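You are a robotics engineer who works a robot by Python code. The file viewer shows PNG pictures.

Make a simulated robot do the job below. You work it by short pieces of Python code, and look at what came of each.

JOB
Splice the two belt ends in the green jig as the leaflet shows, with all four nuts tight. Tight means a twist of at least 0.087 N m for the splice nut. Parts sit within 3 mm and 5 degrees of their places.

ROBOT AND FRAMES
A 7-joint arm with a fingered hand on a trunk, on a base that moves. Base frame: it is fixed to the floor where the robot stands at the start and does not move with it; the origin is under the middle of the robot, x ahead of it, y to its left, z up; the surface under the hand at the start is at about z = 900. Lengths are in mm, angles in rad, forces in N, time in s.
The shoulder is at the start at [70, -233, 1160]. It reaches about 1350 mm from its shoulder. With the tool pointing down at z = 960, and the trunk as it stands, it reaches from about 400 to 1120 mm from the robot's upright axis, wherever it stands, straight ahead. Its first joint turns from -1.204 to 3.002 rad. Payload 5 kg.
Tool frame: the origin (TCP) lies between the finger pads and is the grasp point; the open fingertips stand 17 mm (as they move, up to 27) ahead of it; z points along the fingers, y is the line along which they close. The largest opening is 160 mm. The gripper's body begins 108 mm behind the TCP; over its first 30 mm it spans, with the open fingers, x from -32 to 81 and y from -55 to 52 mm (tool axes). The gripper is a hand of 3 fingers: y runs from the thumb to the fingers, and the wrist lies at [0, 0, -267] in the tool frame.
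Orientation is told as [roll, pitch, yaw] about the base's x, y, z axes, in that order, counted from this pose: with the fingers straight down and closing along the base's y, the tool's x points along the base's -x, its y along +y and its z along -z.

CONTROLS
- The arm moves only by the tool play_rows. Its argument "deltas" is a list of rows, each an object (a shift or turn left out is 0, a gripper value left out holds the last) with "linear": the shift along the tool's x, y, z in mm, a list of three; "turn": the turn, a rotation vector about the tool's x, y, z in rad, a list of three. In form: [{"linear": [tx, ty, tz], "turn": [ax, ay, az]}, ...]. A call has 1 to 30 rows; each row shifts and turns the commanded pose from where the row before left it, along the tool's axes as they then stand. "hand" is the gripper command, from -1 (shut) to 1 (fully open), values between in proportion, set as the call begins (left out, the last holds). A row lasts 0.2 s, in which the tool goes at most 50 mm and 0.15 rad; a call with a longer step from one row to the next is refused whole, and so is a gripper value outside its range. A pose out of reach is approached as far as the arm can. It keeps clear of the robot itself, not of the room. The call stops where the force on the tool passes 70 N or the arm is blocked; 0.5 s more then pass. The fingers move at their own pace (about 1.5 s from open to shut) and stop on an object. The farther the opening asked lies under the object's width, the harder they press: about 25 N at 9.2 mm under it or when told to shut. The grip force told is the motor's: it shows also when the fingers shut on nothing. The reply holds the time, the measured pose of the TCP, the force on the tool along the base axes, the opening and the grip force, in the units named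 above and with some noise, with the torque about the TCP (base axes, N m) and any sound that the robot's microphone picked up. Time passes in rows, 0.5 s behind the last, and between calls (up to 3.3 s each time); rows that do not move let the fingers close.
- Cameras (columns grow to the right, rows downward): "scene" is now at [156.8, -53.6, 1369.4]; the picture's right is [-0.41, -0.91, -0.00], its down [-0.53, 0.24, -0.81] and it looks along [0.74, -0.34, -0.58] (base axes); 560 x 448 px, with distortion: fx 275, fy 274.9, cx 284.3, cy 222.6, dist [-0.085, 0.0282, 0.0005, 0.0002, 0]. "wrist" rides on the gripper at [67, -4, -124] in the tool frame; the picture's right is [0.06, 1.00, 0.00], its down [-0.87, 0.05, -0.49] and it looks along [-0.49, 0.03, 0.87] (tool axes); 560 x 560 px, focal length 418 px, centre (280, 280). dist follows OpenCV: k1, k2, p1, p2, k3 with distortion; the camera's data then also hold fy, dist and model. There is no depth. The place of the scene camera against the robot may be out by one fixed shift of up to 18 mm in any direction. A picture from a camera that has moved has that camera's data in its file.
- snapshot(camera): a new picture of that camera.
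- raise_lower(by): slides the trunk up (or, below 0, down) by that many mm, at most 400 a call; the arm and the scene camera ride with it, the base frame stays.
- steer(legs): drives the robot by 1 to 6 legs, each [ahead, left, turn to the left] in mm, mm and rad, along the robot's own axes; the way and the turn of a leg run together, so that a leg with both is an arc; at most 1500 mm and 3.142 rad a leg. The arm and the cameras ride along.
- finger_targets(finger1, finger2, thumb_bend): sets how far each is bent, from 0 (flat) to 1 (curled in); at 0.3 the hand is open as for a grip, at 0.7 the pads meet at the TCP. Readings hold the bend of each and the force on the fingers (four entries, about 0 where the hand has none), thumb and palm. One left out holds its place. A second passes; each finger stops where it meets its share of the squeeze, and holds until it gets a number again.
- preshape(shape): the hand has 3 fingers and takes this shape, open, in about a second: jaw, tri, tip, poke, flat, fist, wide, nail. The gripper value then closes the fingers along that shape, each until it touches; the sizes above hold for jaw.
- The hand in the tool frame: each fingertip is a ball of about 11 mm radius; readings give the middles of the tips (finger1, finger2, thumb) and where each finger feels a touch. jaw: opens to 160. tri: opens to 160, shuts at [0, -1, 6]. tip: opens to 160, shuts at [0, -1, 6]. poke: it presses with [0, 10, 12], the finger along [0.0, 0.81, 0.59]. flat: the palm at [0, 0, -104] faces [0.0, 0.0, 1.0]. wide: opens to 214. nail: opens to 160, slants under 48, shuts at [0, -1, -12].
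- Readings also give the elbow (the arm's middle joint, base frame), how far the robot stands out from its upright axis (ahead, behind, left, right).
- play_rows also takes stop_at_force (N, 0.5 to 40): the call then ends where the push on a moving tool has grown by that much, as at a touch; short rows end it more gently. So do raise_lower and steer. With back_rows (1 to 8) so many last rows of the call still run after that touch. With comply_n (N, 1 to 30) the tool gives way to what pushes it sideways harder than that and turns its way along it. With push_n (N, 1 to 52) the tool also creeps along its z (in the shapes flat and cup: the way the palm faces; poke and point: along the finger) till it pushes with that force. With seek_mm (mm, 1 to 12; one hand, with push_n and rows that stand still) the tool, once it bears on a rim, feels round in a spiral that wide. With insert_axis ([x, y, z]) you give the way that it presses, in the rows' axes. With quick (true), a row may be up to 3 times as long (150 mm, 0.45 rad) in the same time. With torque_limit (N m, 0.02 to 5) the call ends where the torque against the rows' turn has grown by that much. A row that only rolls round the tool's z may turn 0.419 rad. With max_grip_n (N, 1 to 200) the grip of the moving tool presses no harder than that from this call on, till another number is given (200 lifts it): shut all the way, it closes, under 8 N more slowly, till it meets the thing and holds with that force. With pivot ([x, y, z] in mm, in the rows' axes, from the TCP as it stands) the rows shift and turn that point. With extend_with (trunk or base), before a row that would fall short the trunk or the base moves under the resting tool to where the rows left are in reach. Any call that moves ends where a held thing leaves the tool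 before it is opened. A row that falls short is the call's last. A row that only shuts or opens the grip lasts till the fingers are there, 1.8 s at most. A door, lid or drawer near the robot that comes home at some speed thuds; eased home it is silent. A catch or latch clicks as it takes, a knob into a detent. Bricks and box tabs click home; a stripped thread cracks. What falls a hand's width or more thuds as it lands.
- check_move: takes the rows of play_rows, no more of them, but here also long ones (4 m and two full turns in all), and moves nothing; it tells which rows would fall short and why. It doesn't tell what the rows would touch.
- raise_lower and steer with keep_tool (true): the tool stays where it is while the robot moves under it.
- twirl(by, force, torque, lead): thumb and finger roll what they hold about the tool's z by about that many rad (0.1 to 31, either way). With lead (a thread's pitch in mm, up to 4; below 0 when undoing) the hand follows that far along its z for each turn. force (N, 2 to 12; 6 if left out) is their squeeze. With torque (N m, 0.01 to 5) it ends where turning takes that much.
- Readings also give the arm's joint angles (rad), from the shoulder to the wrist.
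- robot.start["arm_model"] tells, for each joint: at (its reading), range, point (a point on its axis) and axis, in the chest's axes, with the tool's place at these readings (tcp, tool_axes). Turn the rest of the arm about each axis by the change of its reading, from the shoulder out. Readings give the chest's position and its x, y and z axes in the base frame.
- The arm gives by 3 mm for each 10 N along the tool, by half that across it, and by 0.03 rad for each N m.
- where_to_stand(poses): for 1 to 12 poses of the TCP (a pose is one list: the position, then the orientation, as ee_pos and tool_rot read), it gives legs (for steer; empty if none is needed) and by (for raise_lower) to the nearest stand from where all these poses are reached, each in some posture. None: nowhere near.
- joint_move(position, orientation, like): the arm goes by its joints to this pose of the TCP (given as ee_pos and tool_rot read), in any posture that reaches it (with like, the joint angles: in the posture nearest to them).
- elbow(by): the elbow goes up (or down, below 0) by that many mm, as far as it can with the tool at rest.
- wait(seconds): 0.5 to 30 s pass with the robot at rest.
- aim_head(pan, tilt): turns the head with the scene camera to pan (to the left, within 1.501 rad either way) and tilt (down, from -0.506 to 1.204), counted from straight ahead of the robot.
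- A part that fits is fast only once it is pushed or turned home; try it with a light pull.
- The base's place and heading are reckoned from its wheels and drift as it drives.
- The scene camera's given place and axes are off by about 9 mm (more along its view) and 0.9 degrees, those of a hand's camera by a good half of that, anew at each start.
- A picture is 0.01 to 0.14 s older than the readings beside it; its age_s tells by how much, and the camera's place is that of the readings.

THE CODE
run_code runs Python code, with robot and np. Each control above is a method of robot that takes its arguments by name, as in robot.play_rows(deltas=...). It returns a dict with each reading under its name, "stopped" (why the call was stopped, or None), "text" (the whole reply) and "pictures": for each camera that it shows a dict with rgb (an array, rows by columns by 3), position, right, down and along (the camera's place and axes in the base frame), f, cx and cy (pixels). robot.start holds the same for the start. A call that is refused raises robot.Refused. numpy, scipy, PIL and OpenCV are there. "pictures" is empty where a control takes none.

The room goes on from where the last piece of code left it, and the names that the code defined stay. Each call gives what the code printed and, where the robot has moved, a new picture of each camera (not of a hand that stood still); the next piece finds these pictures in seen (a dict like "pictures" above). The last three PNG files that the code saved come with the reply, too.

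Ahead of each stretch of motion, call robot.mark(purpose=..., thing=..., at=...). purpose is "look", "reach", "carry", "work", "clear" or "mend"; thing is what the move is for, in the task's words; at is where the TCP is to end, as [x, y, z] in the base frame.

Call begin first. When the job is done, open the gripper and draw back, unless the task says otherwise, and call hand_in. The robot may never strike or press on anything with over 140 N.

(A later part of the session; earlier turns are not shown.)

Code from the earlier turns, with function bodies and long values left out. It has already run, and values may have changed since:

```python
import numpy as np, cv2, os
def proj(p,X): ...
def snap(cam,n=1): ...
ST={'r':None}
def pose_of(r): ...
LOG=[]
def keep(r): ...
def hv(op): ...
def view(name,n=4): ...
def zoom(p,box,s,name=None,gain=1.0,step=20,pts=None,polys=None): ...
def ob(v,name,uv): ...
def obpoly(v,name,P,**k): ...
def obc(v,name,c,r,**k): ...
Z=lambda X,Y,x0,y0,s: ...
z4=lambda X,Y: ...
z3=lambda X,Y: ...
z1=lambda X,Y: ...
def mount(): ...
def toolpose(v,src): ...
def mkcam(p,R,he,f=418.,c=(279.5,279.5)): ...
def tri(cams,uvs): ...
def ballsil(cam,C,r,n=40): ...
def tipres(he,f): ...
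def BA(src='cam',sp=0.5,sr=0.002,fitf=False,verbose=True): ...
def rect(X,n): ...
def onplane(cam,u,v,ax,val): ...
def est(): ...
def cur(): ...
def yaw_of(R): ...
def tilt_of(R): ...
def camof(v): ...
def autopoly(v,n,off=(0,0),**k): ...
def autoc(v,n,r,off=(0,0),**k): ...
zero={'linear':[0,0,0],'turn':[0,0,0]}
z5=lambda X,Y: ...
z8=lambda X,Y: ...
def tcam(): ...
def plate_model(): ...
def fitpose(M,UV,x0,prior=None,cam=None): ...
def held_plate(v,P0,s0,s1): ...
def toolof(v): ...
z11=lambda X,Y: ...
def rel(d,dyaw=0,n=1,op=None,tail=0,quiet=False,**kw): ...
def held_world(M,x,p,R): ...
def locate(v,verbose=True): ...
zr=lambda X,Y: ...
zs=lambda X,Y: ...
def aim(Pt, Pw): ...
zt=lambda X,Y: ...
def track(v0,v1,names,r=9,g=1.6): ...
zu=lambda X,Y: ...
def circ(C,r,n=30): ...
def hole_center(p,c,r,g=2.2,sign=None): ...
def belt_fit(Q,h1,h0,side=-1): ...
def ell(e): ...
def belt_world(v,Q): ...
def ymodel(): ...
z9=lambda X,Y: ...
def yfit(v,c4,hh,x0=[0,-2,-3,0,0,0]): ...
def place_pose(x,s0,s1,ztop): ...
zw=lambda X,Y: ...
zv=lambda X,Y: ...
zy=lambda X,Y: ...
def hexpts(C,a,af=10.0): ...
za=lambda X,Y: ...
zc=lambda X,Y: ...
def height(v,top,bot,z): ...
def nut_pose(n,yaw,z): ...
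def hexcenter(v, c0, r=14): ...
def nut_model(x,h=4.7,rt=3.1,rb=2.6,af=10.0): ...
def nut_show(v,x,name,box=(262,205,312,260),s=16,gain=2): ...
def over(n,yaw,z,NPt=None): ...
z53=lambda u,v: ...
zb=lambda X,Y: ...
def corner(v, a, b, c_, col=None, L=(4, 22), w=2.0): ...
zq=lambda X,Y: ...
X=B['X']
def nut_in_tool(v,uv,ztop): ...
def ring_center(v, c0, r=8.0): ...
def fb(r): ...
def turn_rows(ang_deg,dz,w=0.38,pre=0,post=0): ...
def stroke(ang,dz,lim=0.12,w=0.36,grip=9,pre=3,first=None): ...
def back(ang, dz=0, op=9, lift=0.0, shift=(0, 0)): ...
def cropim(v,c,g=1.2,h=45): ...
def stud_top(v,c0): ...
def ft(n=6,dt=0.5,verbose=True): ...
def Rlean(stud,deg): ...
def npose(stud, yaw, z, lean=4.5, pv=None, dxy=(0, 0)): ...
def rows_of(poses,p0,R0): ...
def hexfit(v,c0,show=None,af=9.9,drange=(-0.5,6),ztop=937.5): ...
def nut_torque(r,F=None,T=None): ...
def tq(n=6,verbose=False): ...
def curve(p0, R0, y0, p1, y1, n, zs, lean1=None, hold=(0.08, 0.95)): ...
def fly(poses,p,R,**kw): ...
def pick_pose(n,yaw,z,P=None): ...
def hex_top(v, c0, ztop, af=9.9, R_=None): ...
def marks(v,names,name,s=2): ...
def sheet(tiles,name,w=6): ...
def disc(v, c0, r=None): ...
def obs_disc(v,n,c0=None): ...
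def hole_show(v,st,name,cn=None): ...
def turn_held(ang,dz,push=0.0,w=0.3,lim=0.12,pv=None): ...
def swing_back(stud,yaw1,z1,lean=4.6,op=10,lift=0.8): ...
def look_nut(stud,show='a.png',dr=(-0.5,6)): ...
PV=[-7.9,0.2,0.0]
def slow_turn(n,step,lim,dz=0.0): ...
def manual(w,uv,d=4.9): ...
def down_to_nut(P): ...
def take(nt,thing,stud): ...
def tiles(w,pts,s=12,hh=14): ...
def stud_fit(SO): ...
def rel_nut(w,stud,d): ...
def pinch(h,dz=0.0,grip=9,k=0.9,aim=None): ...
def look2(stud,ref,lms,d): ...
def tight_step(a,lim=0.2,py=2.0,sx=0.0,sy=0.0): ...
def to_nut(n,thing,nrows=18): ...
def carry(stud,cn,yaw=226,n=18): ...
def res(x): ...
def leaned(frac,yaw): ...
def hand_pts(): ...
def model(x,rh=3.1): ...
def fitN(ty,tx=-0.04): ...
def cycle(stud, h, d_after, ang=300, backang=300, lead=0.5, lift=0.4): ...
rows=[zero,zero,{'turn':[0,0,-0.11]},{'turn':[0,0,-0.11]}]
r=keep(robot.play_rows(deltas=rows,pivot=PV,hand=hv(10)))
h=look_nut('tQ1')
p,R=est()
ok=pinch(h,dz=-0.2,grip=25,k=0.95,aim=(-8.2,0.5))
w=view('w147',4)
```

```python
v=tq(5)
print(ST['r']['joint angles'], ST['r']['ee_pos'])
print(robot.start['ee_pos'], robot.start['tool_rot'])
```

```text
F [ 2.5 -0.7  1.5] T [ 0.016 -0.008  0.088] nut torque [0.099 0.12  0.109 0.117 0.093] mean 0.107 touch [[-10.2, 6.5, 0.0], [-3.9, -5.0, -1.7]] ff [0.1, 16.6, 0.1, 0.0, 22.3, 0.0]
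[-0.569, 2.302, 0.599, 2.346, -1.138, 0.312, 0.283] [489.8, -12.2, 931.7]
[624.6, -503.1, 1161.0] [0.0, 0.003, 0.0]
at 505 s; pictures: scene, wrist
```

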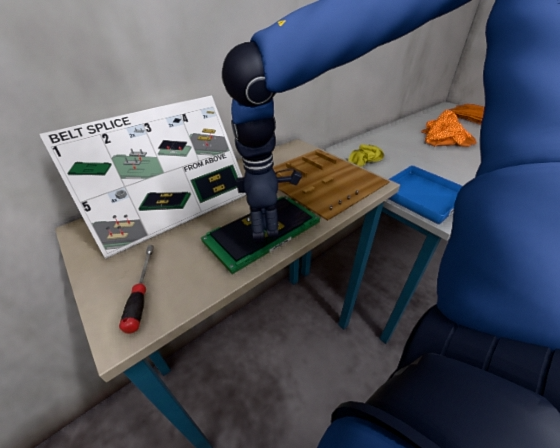

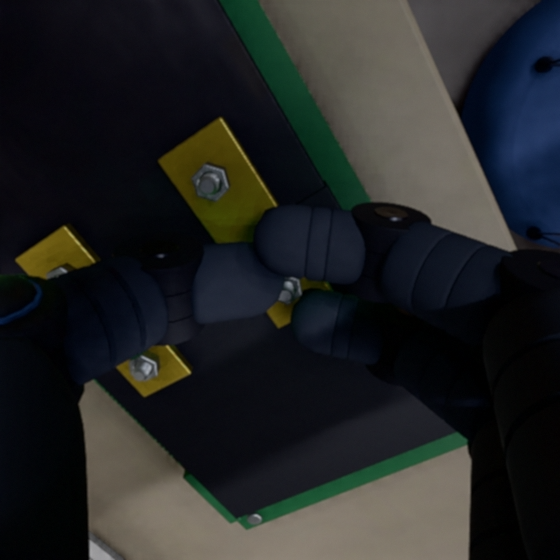

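```python
fa=[(q['ft_torque'][2]) for q in LOG[-400:] if q.get('touch') is None and q.get('shape')=='nail' and np.linalg.norm(q['force'])<2]
print(len(fa),np.mean(fa),np.std(fa))
tight_step(0.12,py=0.8); tq(6)
w=view('w148',4); zoom(w,(240,240,340,340),8,'z1.png',1.6,10)
```

```text
61 -0.0060655737704918035 0.017674533733696464
505.8 None pos [487.9, -11.9, 929.4] rot [-0.054, 0.056, 0.844] F [-3.0, -2.4, 2.3] T [0.03, -0.02, -0.04] op 0.0 g 25.1
   tips [[14.0, 0.7, -15.7], [-15.1, 12.8, -9.3], [-0.4, -11.0, -11.3]] touch [None, [-10.6, 6.7, -1.0], [-3.7, -4.0, -1.8]] ff [0.0, 18.0, 0.0, 0.0, 22.2, 0.0] allow [2.618, -3.316] {}
nut torque -0.046 F tool [ 3.9  0.5 -2.1]
F [-2.4 -2.8  2.3] T [-0.008 -0.028  0.01 ] nut torque [-0.013  0.02   0.022  0.023  0.03  -0.026] mean 0.009 touch [[-10.9, 7.0, -1.3], [-3.9, -4.2, -2.0]] ff [0.0, 18.1, 0.0, 0.0, 23.0, 0.0]
at 509 s; pictures: scene, wrist, z1.png
```

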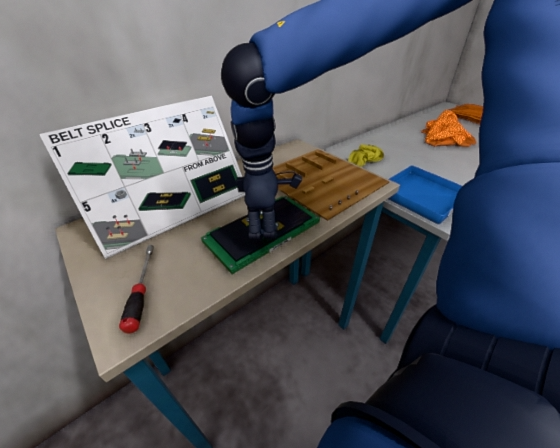

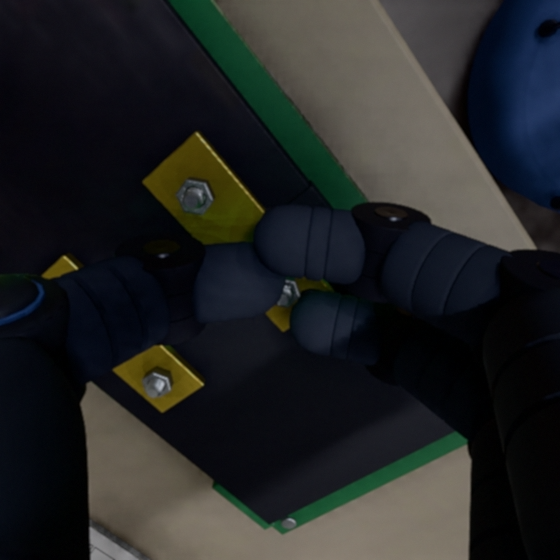

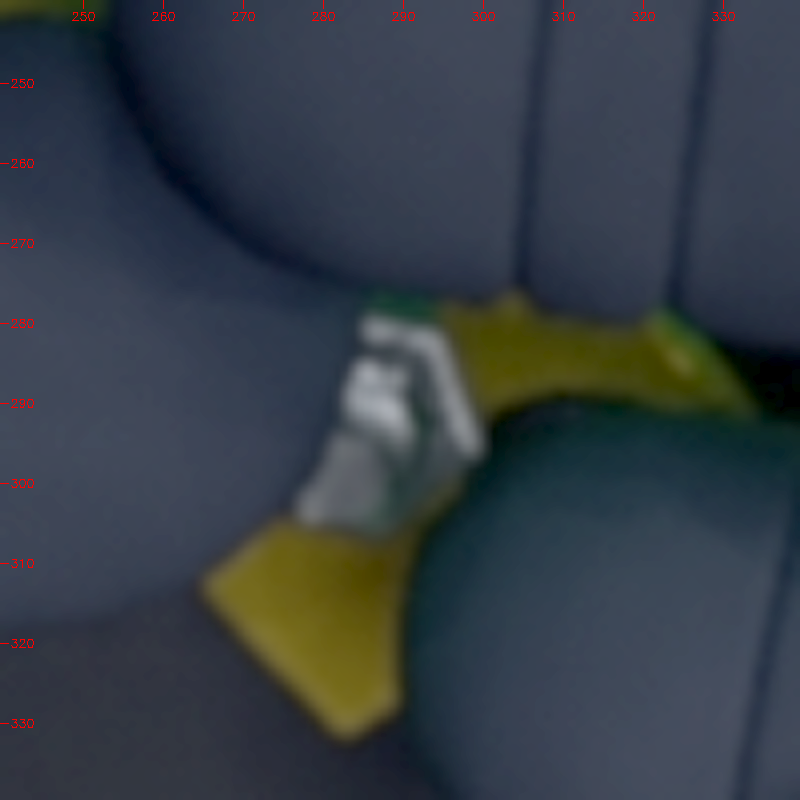

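```python
import re
ks=set()
for q in LOG[-60:]:
    ks|=set(q.keys())
    if re.search('sound|crack|click|thud|hear',q.get('text','')): print(q['time'],q['text'])
print(ks)
robot.mark(purpose='clear', thing='fourth nut', at=[488.5,-11.5,941.0])
r=keep(robot.play_rows(deltas=[zero,zero,zero,{'linear':[0,0,-4]},{'linear':[0,0,-8]}],hand=hv(12))); fb(r)
h=look_nut('tQ1',dr=(3.5,6)); print(h)
```

```text
{'opening', 'chest position', 'gripper_force', 'finger forces', 'stands out', 'head pan, tilt', 'elbow', 'robot x, y, heading', 'ee_pos', 'fingertips', 'tool_rot', 'force', 'bend', 'trunk travel left (down, up)', 'joint angles', 'text', 'chest axes', "joints allow a turn about the tool's z of", 'time', 'shape', 'touch', 'mean force', 'stopped', 'ft_torque'}
512.0 None pos [487.8, -11.4, 942.1] rot [-0.053, 0.054, 0.848] F [-0.2, 0.5, -0.1] T [0.0, 0.02, -0.01] op 12.0 g 0.1
   tips [[14.5, 15.8, -12.1], [-15.7, 16.4, -11.1], [0.1, -18.0, -12.7]] touch None ff [0.0, 0.0, 0.0, 0.1, 0.0, 0.0] allow [2.618, -3.316] {}
w146 px [283.1 282.2] stud [494.22  -3.9  937.5 ] nut in tool [-9.55  1.17  9.45] depth 3.85 flat(base) 43.0 delta 35.5 yaw 48.5 pivot z 941.71
{'P': array([494.2212081 ,  -3.89883041, 937.5       ]), 'd': np.float64(3.85), 'a': np.float64(43.0), 'delta': np.float64(35.512474396962915), 'nt': array([-9.55469509,  1.16831507,  9.44943909]), 'yaw': np.float64(48.51247439696292), 'w': 'w146'}
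at 512 s; pictures: scene, wrist, a.png
```

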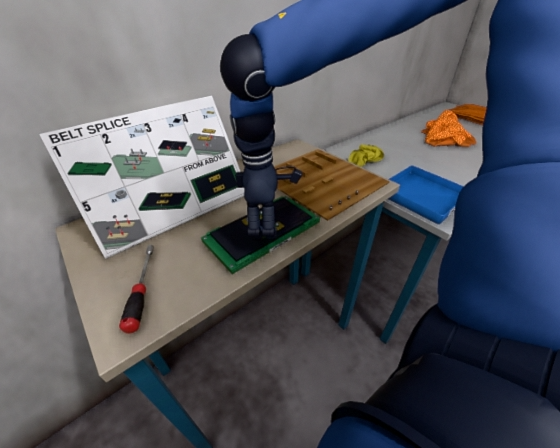

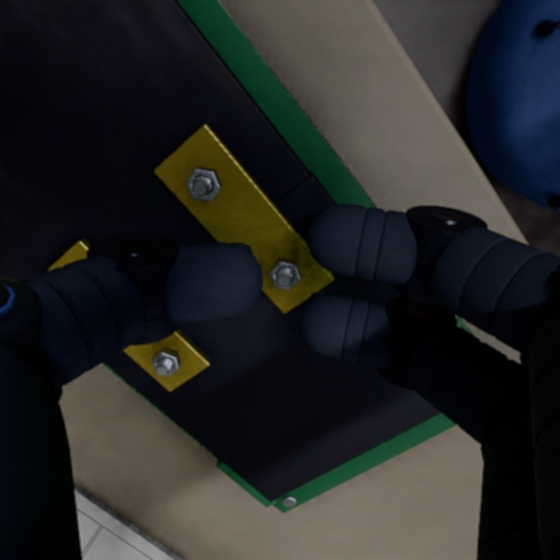

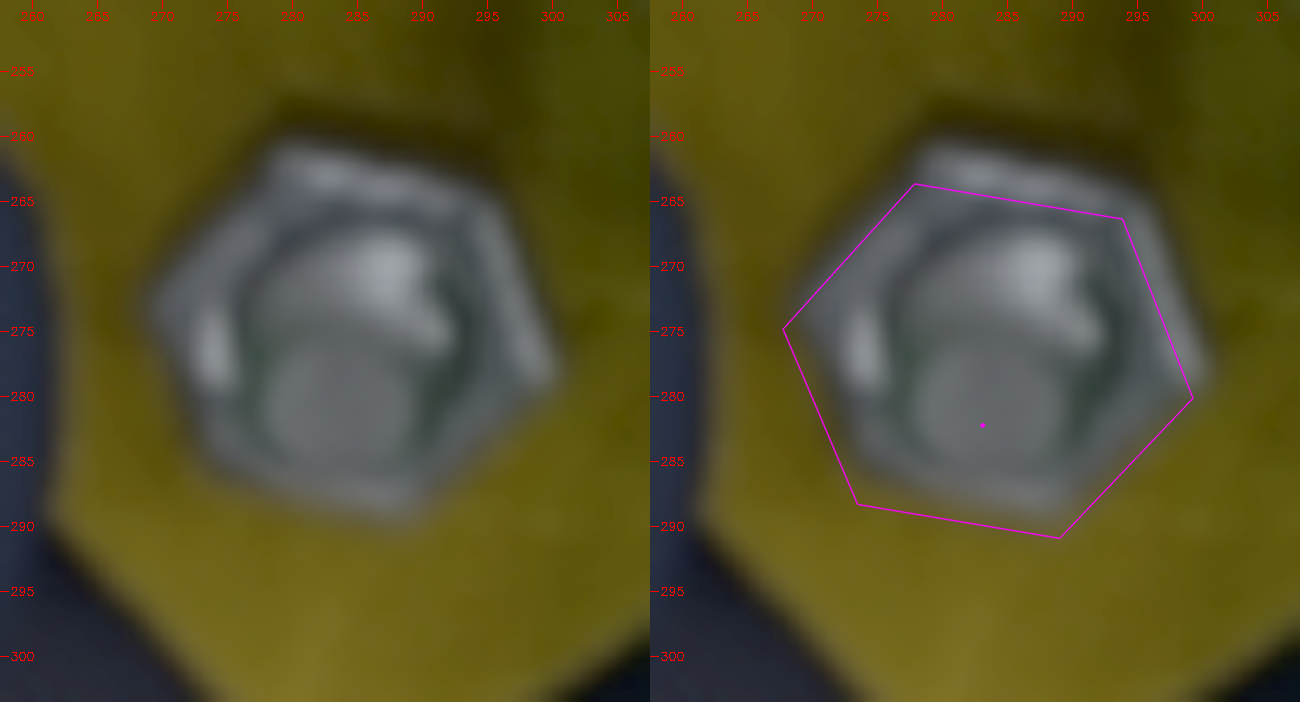

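```python
p,R=pose_of(ST['r'])
robot.mark(purpose='clear', thing='belt splice', at=[480,-18,1075])
poses=curve(p,R,48.5,np.array([486.,-13.,985.]),45.0,3,([0,1],[p[2],985.]),hold=(0.0,1.0))
fly(poses,p,R,hand=hv(24))
p,R=pose_of(ST['r'])
poses=curve(p,R,45.0,np.array([480.,-18.,1075.]),30.0,7,([0,0.5,1],[p[2],1040.,1075.]),hold=(0.0,1.0))
fly(poses,p,R,hand=1)
w=view('fin',6)
from PIL import Image
Image.fromarray(np.clip(w['rgb'].astype(float)*1.5,0,255).astype(np.uint8)).resize((1120,1120),Image.BICUBIC).save('fin.png')
```

```text
w,v 0.04 14.3
513.0 None pos [485.5, -11.4, 985.1] rot [-0.002, 0.002, 0.787] F [-0.5, 0.4, 0.3] T [-0.04, -0.01, 0.0] op 22.1 g 0.0
   tips [[14.4, 23.1, -11.4], [-15.4, 22.0, -10.1], [0.4, -23.8, -13.3]] touch None ff [0.1, 0.0, 0.0, 0.0, 0.1, 0.0] allow [2.618, -3.316] {}
w,v 0.05 15.8
514.9 None pos [482.0, -17.6, 1075.2] rot [0.003, 0.0, 0.523] F [0.8, -0.2, -0.1] T [0.0, 0.02, 0.01] op 159.2 g 0.0
   tips [[14.8, 91.2, 6.3], [-15.0, 91.7, 6.5], [0.3, -91.6, 4.1]] touch None ff [0.0, 0.0, 0.0, 0.0, 0.0, 0.0] allow [2.269, -3.665] {}
at 515 s; pictures: scene, wrist, fin.png
```

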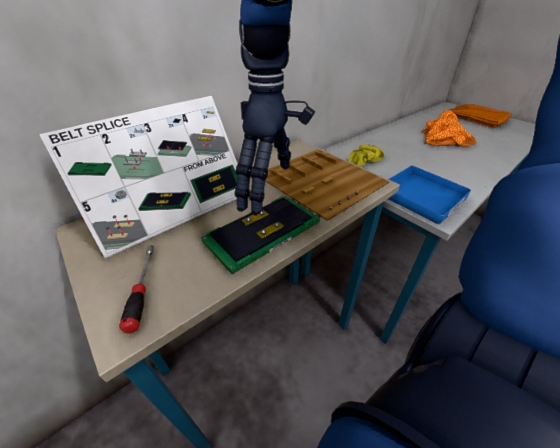

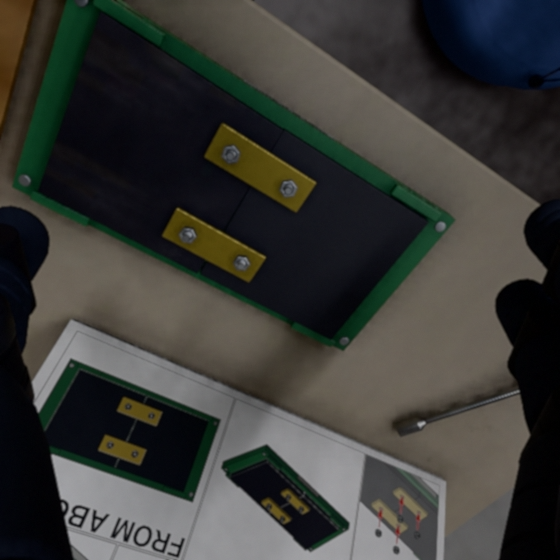

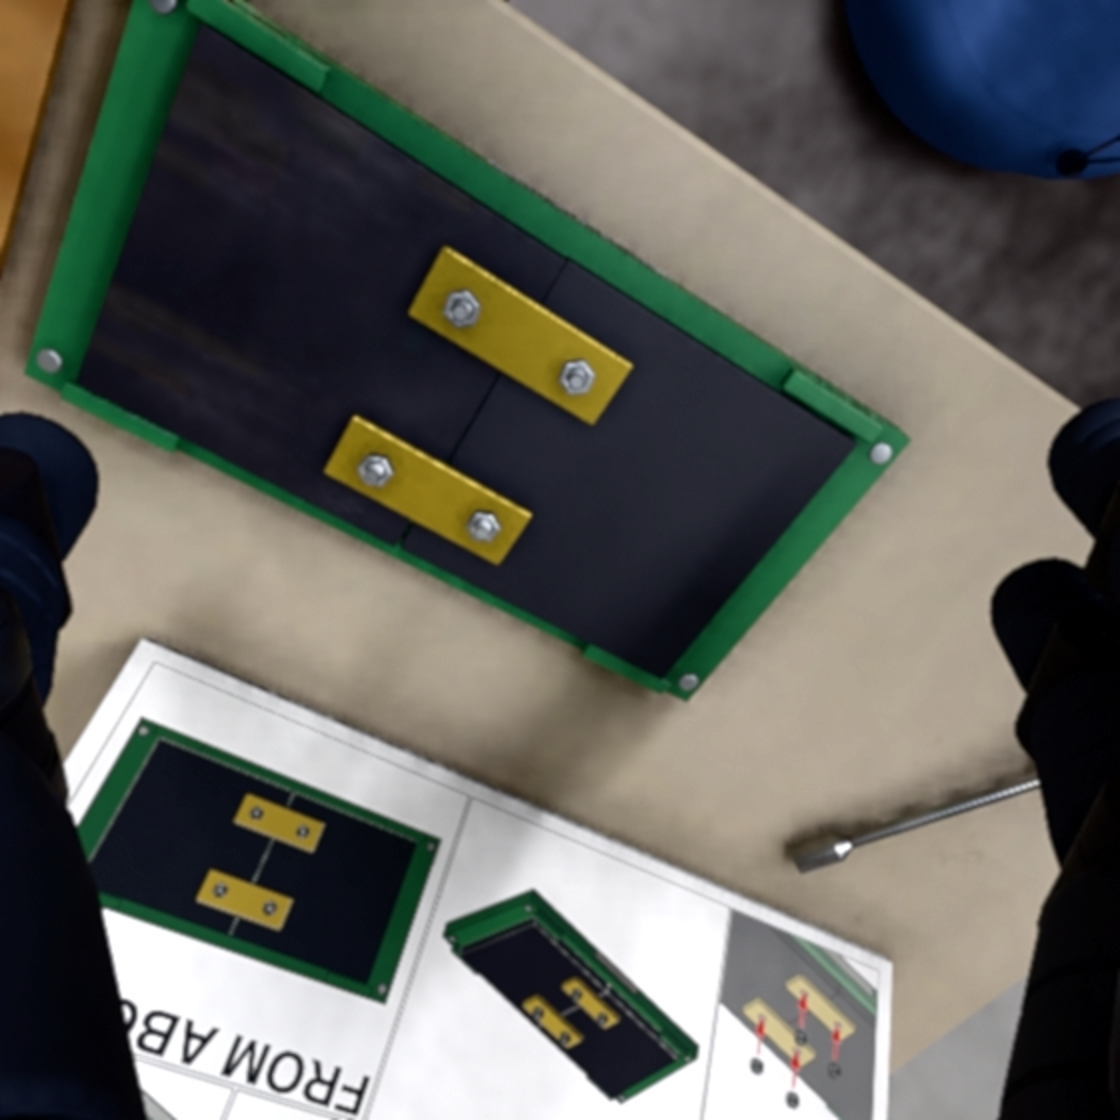

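```python
s=snap('scene',8)
zoom(s,(190,135,410,285),5,'z1.png',1.3,20)
zoom(w,(150,110,330,295),6,'z2.png',1.7,20)
Image.fromarray(np.asarray(robot.start['pictures']['scene']['rgb'])).resize((1120,896),Image.BICUBIC).save('z3.png')
for k in ['tP0','tP1','tQ0','tQ1']:
    print(k, proj(camof('fin'),np.array([X[k]]))[0].round(1))
```

```text
tP0 [185.9 238.5]
tP1 [240.7 266.9]
tQ0 [230.  156.8]
tQ1 [288.3 191.4]
at 515 s; pictures: z1.png, z2.png, z3.png
```

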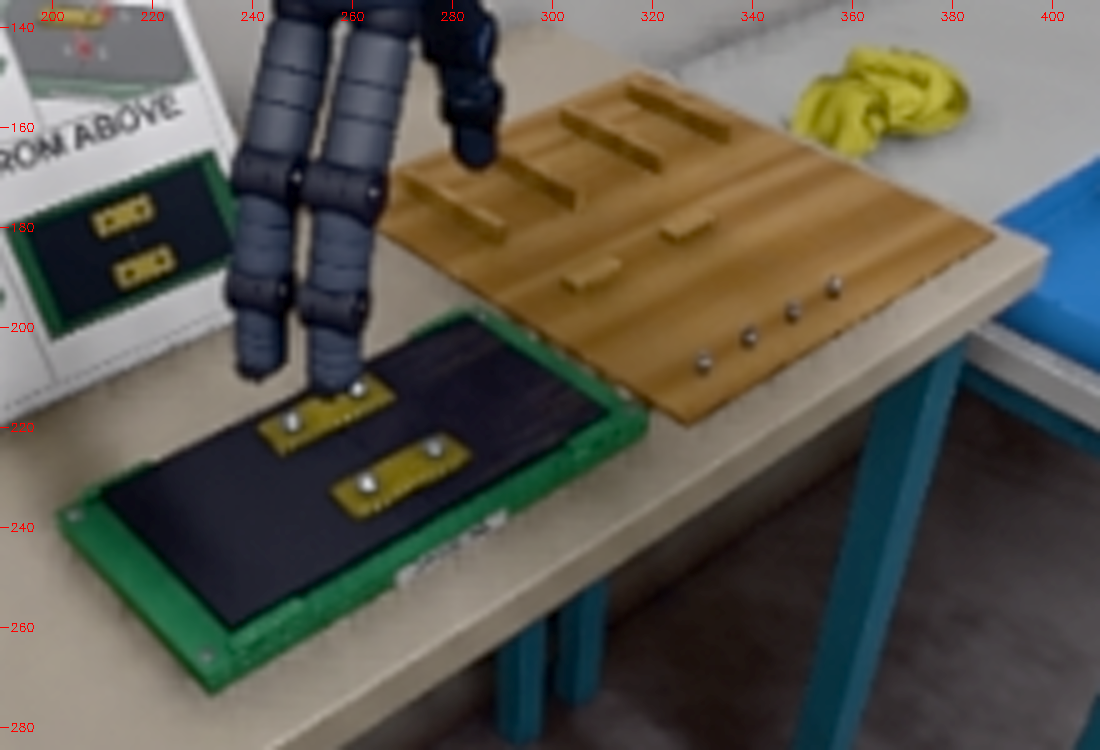

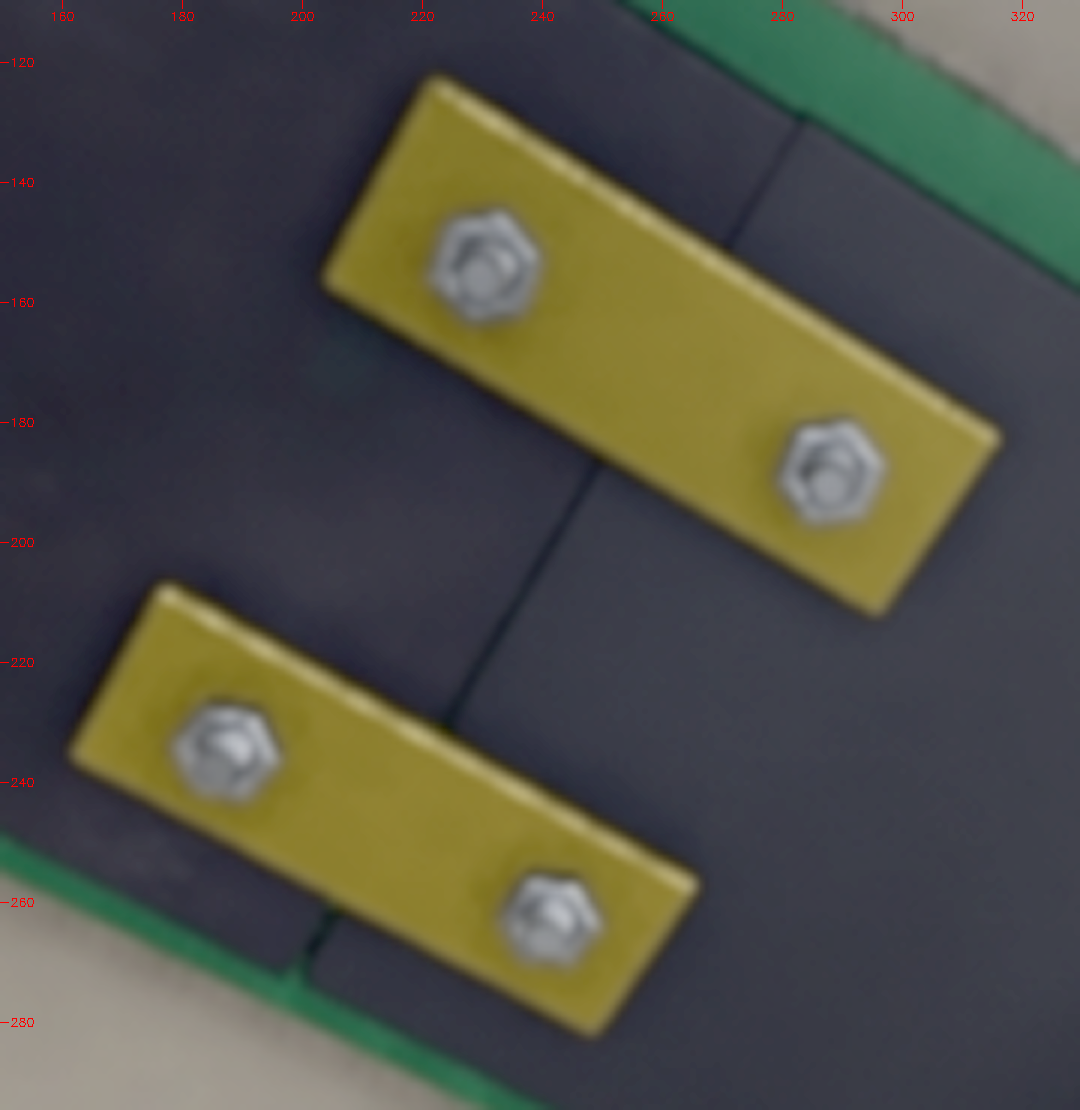

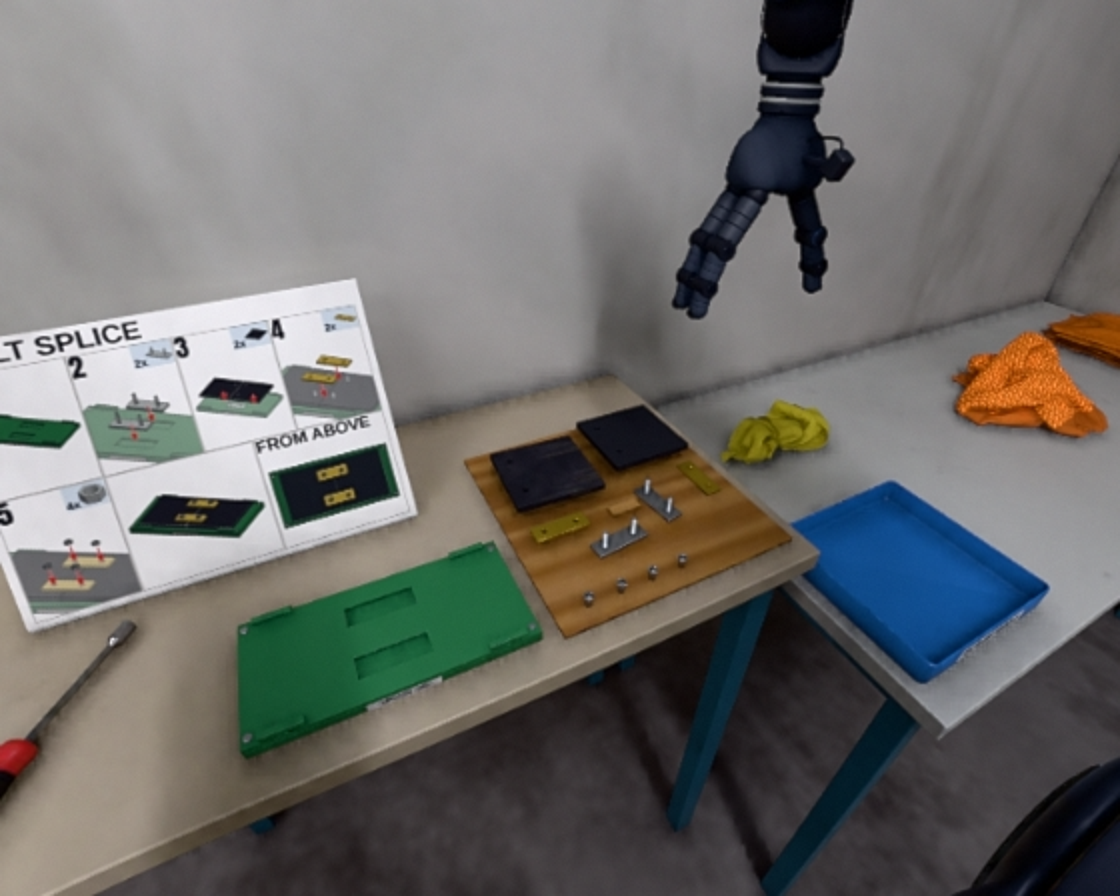

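Request:
hand_in()

```text
Handed in.
```

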